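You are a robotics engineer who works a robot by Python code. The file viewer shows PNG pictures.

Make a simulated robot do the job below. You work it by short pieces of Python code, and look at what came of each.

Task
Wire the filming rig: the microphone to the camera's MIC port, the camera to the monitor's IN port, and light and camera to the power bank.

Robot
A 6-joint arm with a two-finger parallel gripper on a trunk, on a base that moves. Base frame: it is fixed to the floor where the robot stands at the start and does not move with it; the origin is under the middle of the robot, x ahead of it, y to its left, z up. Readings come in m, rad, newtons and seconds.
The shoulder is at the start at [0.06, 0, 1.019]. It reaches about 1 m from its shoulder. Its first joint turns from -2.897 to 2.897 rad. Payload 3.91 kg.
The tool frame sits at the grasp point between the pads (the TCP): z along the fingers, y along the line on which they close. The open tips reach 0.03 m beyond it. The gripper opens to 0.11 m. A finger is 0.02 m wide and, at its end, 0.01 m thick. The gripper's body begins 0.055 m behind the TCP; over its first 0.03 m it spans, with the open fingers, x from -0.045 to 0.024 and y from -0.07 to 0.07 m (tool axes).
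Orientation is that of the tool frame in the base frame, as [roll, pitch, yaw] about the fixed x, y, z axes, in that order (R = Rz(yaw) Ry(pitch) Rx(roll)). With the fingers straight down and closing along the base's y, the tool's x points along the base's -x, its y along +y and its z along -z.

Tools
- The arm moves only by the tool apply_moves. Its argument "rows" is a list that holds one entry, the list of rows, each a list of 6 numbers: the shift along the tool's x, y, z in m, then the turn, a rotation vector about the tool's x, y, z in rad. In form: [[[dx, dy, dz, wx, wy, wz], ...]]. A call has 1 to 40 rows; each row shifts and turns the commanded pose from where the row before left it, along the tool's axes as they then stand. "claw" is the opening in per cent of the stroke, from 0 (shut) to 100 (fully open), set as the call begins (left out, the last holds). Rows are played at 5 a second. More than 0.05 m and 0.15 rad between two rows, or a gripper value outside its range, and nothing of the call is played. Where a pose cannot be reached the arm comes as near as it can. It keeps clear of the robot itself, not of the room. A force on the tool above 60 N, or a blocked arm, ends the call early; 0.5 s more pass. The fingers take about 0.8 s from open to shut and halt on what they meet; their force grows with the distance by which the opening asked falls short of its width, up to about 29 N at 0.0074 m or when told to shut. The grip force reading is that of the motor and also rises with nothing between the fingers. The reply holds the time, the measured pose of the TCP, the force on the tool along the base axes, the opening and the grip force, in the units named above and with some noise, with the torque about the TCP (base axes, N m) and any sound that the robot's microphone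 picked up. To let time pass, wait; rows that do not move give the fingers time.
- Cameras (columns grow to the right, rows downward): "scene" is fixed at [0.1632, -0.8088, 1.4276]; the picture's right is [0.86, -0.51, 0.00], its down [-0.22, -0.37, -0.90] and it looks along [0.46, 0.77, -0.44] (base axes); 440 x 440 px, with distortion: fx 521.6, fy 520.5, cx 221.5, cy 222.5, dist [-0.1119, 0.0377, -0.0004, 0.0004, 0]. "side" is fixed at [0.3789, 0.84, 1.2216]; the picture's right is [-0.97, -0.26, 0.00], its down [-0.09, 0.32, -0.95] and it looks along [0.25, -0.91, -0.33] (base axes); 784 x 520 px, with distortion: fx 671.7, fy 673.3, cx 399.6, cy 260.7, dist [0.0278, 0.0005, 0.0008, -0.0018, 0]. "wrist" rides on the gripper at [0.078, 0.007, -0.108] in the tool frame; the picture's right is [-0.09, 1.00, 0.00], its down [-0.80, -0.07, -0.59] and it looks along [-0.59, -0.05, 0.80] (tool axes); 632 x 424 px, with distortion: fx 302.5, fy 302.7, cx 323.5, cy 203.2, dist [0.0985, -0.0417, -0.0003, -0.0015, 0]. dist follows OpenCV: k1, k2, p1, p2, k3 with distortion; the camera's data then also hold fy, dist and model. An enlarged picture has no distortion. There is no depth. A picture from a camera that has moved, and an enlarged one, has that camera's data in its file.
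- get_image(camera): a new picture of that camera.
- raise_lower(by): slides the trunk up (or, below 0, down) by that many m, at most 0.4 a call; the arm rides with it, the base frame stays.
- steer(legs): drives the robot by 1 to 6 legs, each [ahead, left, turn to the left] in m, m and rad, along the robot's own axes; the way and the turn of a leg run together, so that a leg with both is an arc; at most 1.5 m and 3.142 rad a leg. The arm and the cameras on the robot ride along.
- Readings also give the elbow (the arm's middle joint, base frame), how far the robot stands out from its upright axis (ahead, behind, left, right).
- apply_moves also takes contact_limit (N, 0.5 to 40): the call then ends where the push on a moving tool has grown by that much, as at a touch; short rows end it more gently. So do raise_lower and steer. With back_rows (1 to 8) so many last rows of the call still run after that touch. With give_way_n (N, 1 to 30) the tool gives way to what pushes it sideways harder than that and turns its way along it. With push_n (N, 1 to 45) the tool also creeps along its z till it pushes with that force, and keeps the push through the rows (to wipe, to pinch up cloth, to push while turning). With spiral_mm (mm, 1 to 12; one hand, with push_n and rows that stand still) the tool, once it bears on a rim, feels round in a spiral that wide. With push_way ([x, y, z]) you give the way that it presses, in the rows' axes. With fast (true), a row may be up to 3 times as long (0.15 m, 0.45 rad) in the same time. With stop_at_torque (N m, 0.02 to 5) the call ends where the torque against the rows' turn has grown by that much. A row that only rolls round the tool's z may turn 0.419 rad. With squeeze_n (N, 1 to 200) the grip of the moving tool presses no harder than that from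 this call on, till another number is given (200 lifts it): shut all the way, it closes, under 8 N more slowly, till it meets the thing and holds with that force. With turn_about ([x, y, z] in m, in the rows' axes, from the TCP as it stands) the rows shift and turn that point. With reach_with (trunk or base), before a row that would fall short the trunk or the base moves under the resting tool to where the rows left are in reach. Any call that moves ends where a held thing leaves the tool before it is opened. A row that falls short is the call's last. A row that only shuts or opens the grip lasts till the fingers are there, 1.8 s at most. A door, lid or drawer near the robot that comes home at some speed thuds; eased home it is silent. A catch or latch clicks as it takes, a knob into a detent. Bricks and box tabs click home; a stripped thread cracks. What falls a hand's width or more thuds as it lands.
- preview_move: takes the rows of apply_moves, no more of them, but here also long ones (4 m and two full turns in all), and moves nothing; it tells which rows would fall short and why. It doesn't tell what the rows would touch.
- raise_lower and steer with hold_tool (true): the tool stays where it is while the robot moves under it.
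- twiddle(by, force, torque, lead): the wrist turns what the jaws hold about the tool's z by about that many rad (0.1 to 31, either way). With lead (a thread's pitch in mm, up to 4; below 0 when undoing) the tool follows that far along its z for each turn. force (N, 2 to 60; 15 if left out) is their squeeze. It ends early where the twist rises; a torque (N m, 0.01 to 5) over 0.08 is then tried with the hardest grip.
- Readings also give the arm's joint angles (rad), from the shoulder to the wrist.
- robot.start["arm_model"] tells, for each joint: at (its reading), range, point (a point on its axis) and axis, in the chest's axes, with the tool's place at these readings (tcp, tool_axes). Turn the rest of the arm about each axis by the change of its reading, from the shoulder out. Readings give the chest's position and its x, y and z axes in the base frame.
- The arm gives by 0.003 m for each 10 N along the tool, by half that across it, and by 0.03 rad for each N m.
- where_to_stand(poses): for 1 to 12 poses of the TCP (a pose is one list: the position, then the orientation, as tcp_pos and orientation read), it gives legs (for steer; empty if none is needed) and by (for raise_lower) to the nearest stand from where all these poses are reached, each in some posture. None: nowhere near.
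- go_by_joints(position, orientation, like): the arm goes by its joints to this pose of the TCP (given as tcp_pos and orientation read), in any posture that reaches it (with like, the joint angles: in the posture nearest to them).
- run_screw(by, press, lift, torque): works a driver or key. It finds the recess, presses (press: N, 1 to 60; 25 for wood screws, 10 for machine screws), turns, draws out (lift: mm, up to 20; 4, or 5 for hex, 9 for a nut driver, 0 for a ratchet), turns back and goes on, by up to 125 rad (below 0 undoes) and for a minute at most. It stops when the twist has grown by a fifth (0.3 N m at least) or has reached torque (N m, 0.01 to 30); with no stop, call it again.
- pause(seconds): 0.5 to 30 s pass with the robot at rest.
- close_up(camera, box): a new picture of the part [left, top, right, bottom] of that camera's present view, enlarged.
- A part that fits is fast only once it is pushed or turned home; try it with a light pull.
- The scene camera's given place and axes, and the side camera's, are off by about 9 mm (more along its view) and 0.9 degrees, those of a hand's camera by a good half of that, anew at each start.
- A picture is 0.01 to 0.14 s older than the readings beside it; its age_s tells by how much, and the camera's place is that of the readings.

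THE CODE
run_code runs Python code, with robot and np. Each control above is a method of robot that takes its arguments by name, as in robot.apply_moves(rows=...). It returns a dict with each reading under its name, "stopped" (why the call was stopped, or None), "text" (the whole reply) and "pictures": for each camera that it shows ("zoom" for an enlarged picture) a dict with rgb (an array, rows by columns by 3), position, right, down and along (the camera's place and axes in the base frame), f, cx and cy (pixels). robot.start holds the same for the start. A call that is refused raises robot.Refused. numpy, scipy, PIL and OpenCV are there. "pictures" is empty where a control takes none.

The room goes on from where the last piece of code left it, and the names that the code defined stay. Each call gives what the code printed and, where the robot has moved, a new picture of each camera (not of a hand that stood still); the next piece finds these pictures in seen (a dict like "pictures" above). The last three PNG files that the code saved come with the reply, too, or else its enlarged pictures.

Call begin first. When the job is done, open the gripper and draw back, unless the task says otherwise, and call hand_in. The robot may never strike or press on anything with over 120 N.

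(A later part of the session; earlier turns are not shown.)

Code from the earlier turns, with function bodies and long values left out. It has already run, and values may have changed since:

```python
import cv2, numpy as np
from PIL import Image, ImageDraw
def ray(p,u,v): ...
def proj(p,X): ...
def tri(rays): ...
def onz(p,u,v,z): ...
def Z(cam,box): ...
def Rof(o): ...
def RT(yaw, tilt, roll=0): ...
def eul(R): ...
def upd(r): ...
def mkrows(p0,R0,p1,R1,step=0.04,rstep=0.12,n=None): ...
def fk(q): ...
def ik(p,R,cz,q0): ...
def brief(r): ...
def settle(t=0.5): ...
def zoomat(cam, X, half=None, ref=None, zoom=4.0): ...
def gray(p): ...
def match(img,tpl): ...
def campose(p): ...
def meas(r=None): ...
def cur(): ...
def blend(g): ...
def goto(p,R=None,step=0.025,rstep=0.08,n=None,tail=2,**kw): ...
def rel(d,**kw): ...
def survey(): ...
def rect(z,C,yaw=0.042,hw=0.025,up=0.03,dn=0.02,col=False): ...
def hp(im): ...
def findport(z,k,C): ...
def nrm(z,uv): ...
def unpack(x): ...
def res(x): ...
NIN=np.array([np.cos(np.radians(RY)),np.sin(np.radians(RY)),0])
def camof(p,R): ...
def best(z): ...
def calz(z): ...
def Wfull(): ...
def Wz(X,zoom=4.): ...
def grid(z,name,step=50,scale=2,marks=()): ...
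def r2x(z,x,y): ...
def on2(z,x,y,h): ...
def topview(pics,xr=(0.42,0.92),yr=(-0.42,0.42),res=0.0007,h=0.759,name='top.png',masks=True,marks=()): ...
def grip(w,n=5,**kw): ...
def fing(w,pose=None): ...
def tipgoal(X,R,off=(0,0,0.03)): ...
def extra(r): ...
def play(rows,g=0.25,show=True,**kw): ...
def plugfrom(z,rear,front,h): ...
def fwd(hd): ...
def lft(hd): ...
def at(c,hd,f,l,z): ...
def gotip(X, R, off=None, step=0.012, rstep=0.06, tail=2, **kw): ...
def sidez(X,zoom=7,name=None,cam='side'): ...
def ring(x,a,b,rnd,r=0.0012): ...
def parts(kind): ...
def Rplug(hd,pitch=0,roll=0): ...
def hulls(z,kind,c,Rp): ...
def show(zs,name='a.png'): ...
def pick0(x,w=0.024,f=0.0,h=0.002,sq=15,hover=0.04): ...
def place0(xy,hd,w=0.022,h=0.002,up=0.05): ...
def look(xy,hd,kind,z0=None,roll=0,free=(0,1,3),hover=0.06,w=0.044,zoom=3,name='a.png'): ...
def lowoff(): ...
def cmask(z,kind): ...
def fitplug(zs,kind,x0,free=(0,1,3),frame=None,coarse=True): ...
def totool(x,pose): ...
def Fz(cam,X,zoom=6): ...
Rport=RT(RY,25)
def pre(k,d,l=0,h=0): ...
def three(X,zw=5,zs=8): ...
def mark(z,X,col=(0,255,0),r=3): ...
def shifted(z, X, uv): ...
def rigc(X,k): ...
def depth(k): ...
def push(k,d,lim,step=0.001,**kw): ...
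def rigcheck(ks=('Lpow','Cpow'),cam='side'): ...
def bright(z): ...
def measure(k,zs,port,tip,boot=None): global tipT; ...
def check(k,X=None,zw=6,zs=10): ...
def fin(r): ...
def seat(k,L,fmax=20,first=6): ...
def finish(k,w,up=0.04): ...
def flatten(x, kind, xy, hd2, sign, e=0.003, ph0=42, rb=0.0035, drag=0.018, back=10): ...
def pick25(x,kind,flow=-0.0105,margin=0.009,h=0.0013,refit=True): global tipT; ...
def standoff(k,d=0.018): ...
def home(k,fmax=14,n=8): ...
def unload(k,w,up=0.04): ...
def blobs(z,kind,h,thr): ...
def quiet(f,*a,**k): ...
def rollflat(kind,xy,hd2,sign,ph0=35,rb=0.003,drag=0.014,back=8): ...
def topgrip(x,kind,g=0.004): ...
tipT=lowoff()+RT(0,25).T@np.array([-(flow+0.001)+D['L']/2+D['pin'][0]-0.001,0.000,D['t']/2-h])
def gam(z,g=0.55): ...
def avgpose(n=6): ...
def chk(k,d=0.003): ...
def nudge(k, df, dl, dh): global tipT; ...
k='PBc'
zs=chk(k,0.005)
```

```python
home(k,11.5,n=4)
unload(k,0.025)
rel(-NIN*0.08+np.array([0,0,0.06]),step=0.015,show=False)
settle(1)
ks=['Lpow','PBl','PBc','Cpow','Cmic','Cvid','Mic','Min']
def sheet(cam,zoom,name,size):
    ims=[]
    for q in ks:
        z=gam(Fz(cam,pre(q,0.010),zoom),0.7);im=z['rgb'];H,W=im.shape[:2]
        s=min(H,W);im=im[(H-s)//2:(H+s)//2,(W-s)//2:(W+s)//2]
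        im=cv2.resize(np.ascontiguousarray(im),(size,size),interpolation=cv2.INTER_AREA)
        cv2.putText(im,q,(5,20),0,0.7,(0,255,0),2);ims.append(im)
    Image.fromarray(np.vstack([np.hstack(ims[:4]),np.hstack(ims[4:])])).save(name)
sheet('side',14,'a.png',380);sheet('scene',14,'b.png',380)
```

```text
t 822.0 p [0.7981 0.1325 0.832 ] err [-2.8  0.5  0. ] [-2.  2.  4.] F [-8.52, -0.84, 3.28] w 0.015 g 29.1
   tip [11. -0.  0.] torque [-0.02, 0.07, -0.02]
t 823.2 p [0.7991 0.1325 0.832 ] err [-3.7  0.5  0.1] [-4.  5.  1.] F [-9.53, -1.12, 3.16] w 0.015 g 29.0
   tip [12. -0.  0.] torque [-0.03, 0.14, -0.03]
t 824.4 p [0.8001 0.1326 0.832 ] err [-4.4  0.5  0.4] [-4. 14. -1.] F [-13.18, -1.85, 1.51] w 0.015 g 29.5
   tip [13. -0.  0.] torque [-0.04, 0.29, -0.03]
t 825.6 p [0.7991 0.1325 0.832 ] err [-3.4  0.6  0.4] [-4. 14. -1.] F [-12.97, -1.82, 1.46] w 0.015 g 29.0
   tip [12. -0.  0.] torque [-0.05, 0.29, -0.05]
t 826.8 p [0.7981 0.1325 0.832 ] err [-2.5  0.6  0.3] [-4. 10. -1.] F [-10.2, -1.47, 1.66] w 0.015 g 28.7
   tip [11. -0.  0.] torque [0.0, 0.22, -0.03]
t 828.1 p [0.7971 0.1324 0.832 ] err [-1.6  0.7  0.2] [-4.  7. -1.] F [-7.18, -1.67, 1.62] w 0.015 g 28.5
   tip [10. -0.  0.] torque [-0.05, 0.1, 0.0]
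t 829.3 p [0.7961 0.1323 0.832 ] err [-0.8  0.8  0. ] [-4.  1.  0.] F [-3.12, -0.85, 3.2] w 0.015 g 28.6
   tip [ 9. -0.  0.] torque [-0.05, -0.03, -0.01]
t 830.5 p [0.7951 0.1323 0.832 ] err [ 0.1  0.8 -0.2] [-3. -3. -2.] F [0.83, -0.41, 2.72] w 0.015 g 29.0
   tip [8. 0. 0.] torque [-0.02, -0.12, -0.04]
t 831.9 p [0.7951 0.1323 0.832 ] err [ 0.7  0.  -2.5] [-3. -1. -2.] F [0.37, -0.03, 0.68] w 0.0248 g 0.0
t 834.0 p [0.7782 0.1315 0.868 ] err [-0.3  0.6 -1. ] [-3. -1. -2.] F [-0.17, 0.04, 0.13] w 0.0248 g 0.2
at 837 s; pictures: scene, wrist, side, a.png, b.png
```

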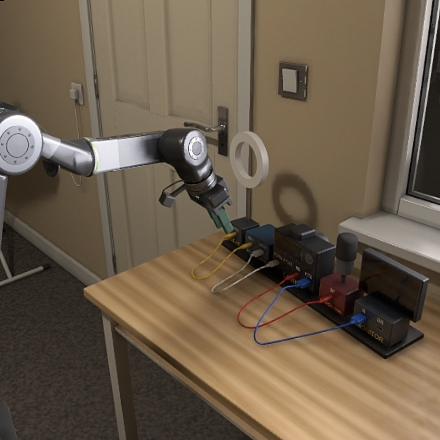

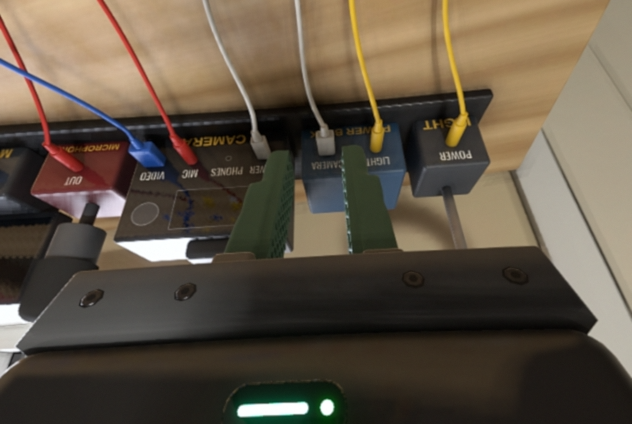

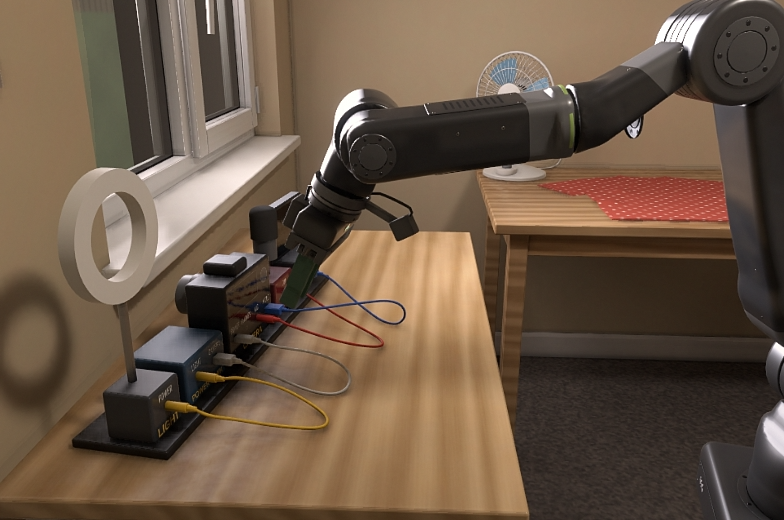

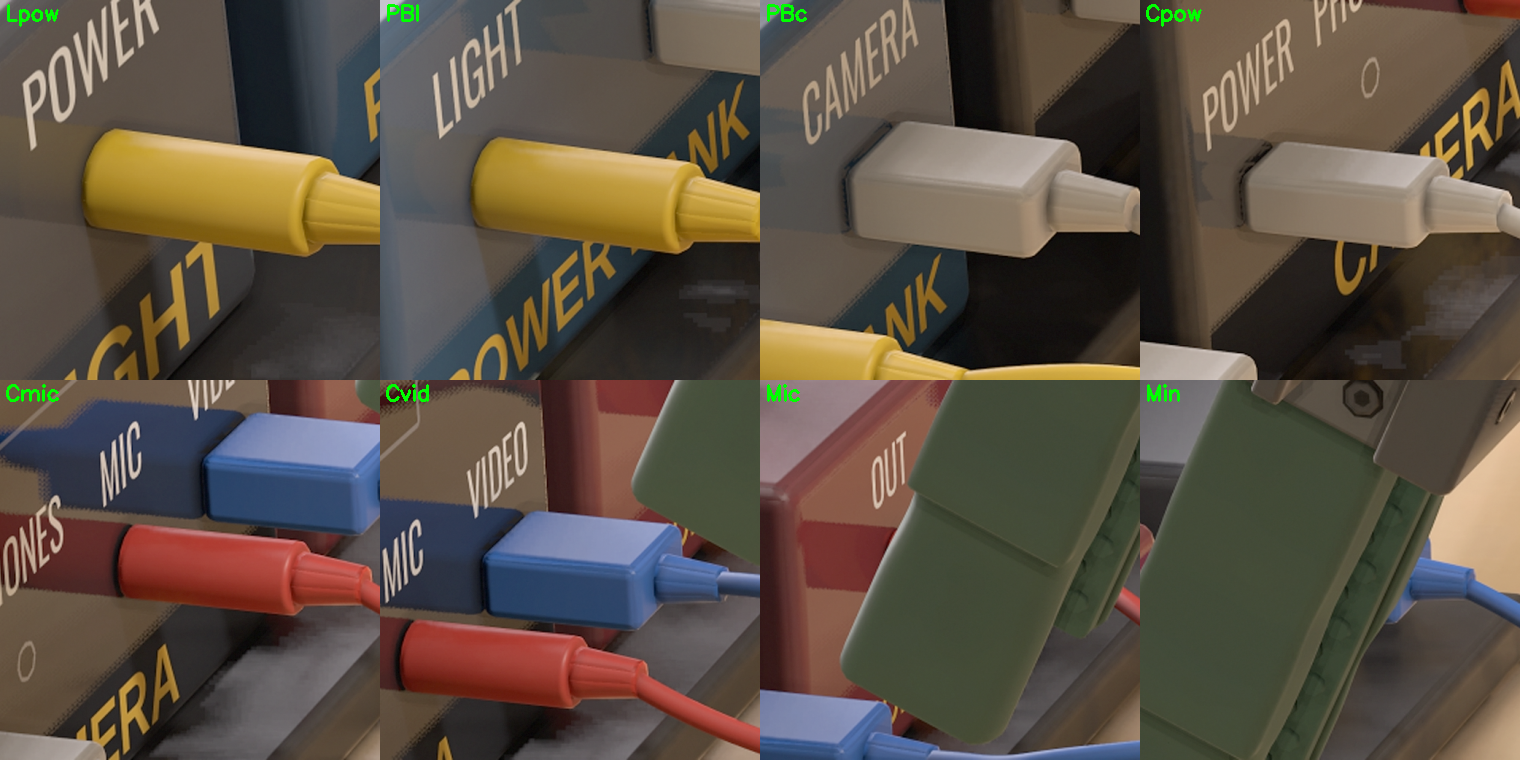

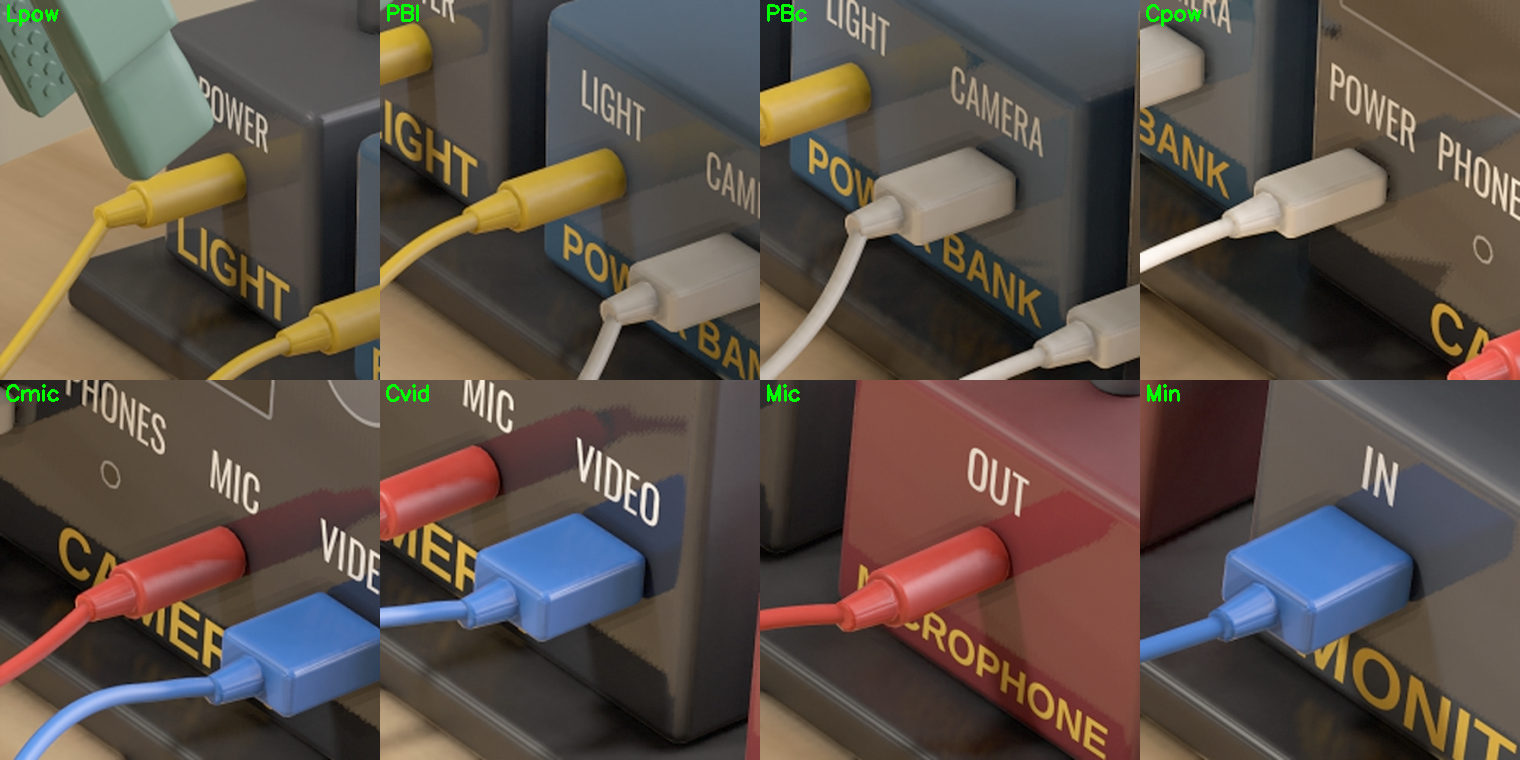

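```python
gotip((0.56,0.10,0.98),RT(0,10),step=0.02,claw=100)
settle(8)
sheet('side',14,'a.png',380)
a=robot.start['pictures']['scene']['rgb'];b=robot.get_image(camera='scene')['pictures']['scene']['rgb']
Image.fromarray(cv2.resize(np.hstack([a,b]),None,fx=1.7,fy=1.7,interpolation=cv2.INTER_CUBIC)).save('b.png')
zs=[gam(Fz('side',pre(q,0.003),30),0.6) for q in ('Cmic','Mic')]
show(zs,'c.png')
```

```text
t 839.2 p [0.554  0.1003 1.0138] err [-0.   1.3 -0.9] [-1. -0.  3.] F [-0.65, -0.08, 0.44] w 0.11 g 0.2
at 847 s; pictures: scene, wrist, side, a.png, b.png, c.png
```

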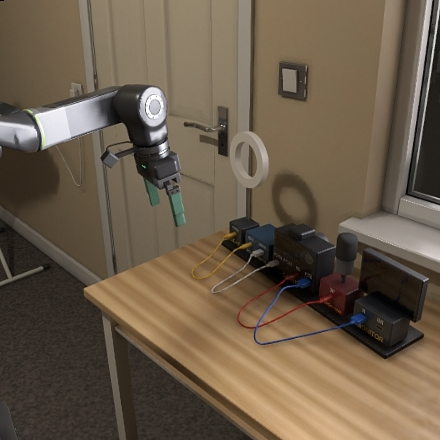

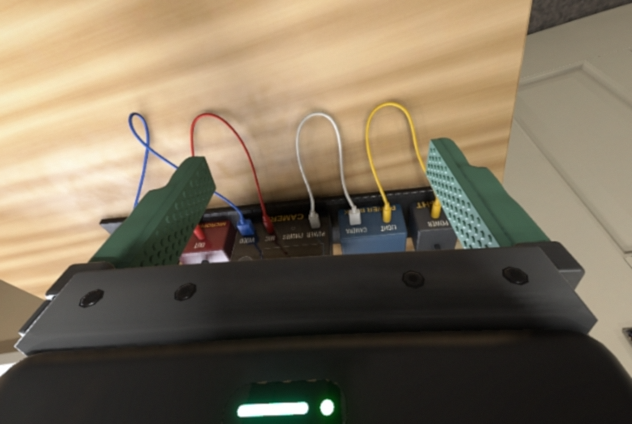

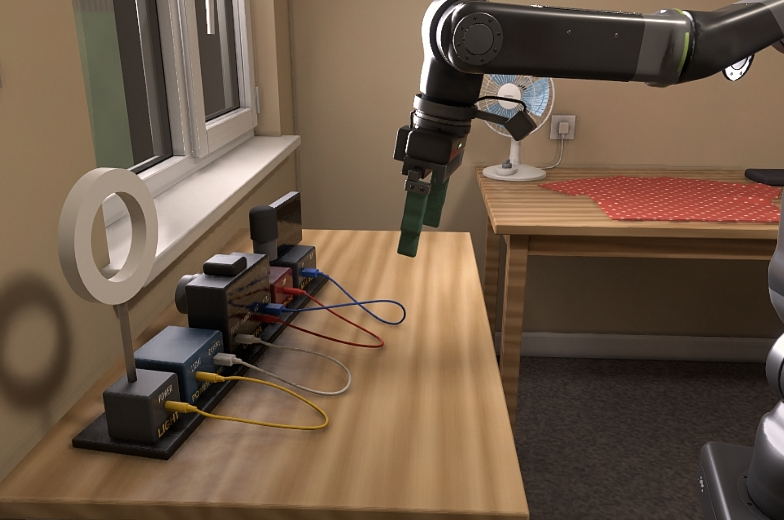

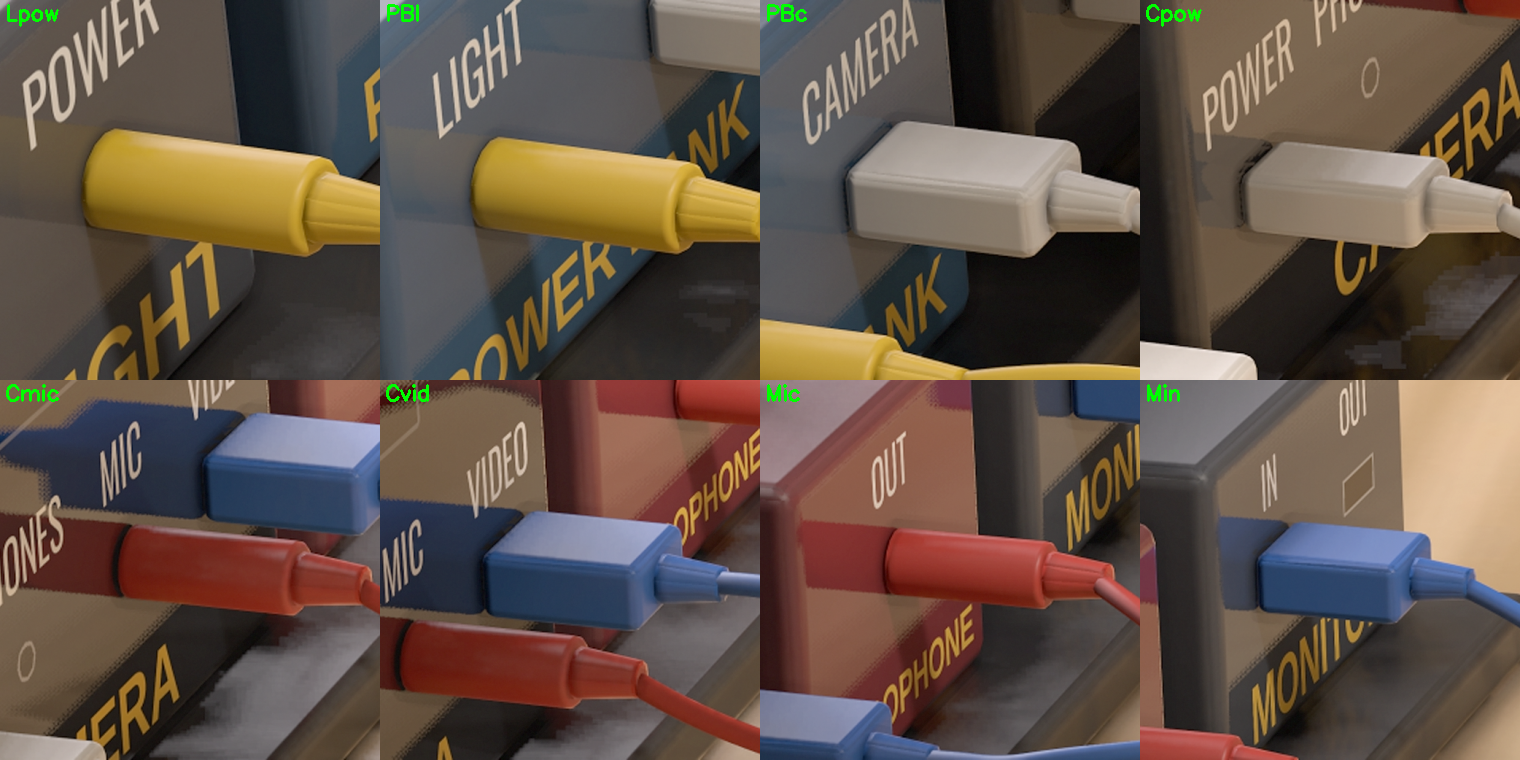

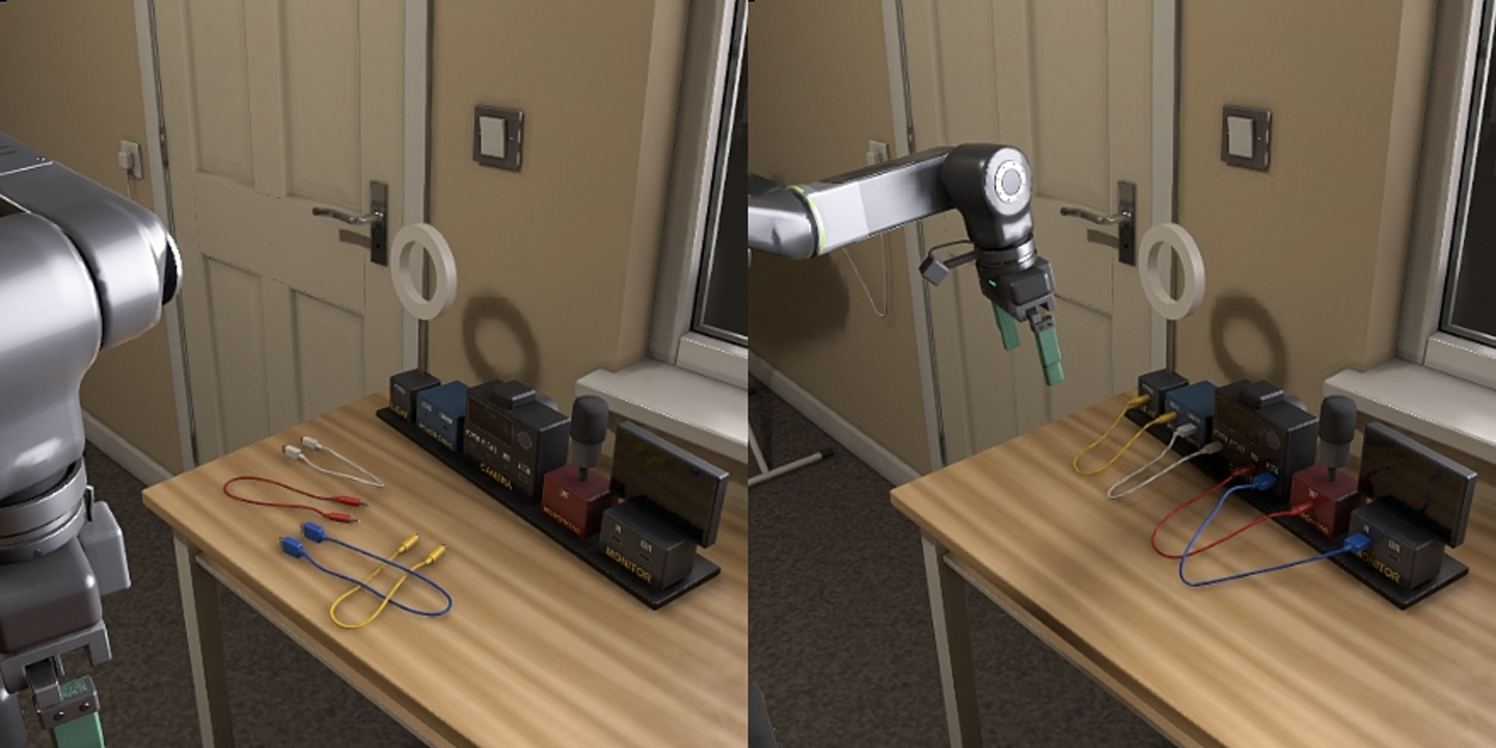

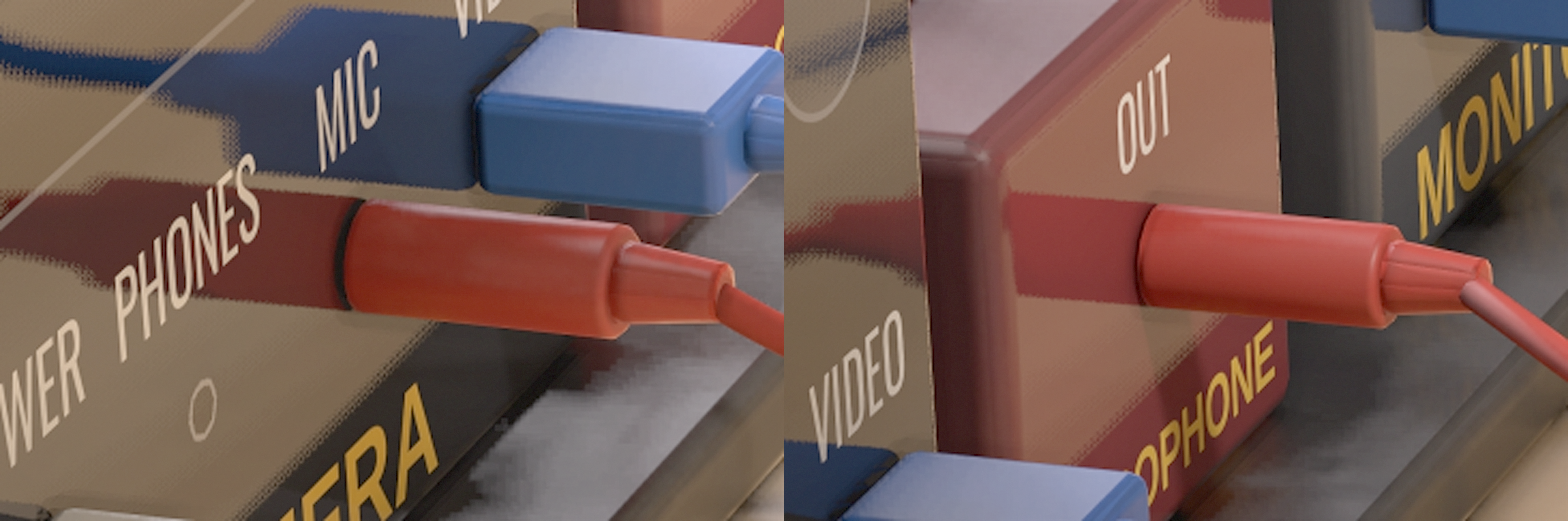

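Request:
hand_in()

```text
Handed in.
```

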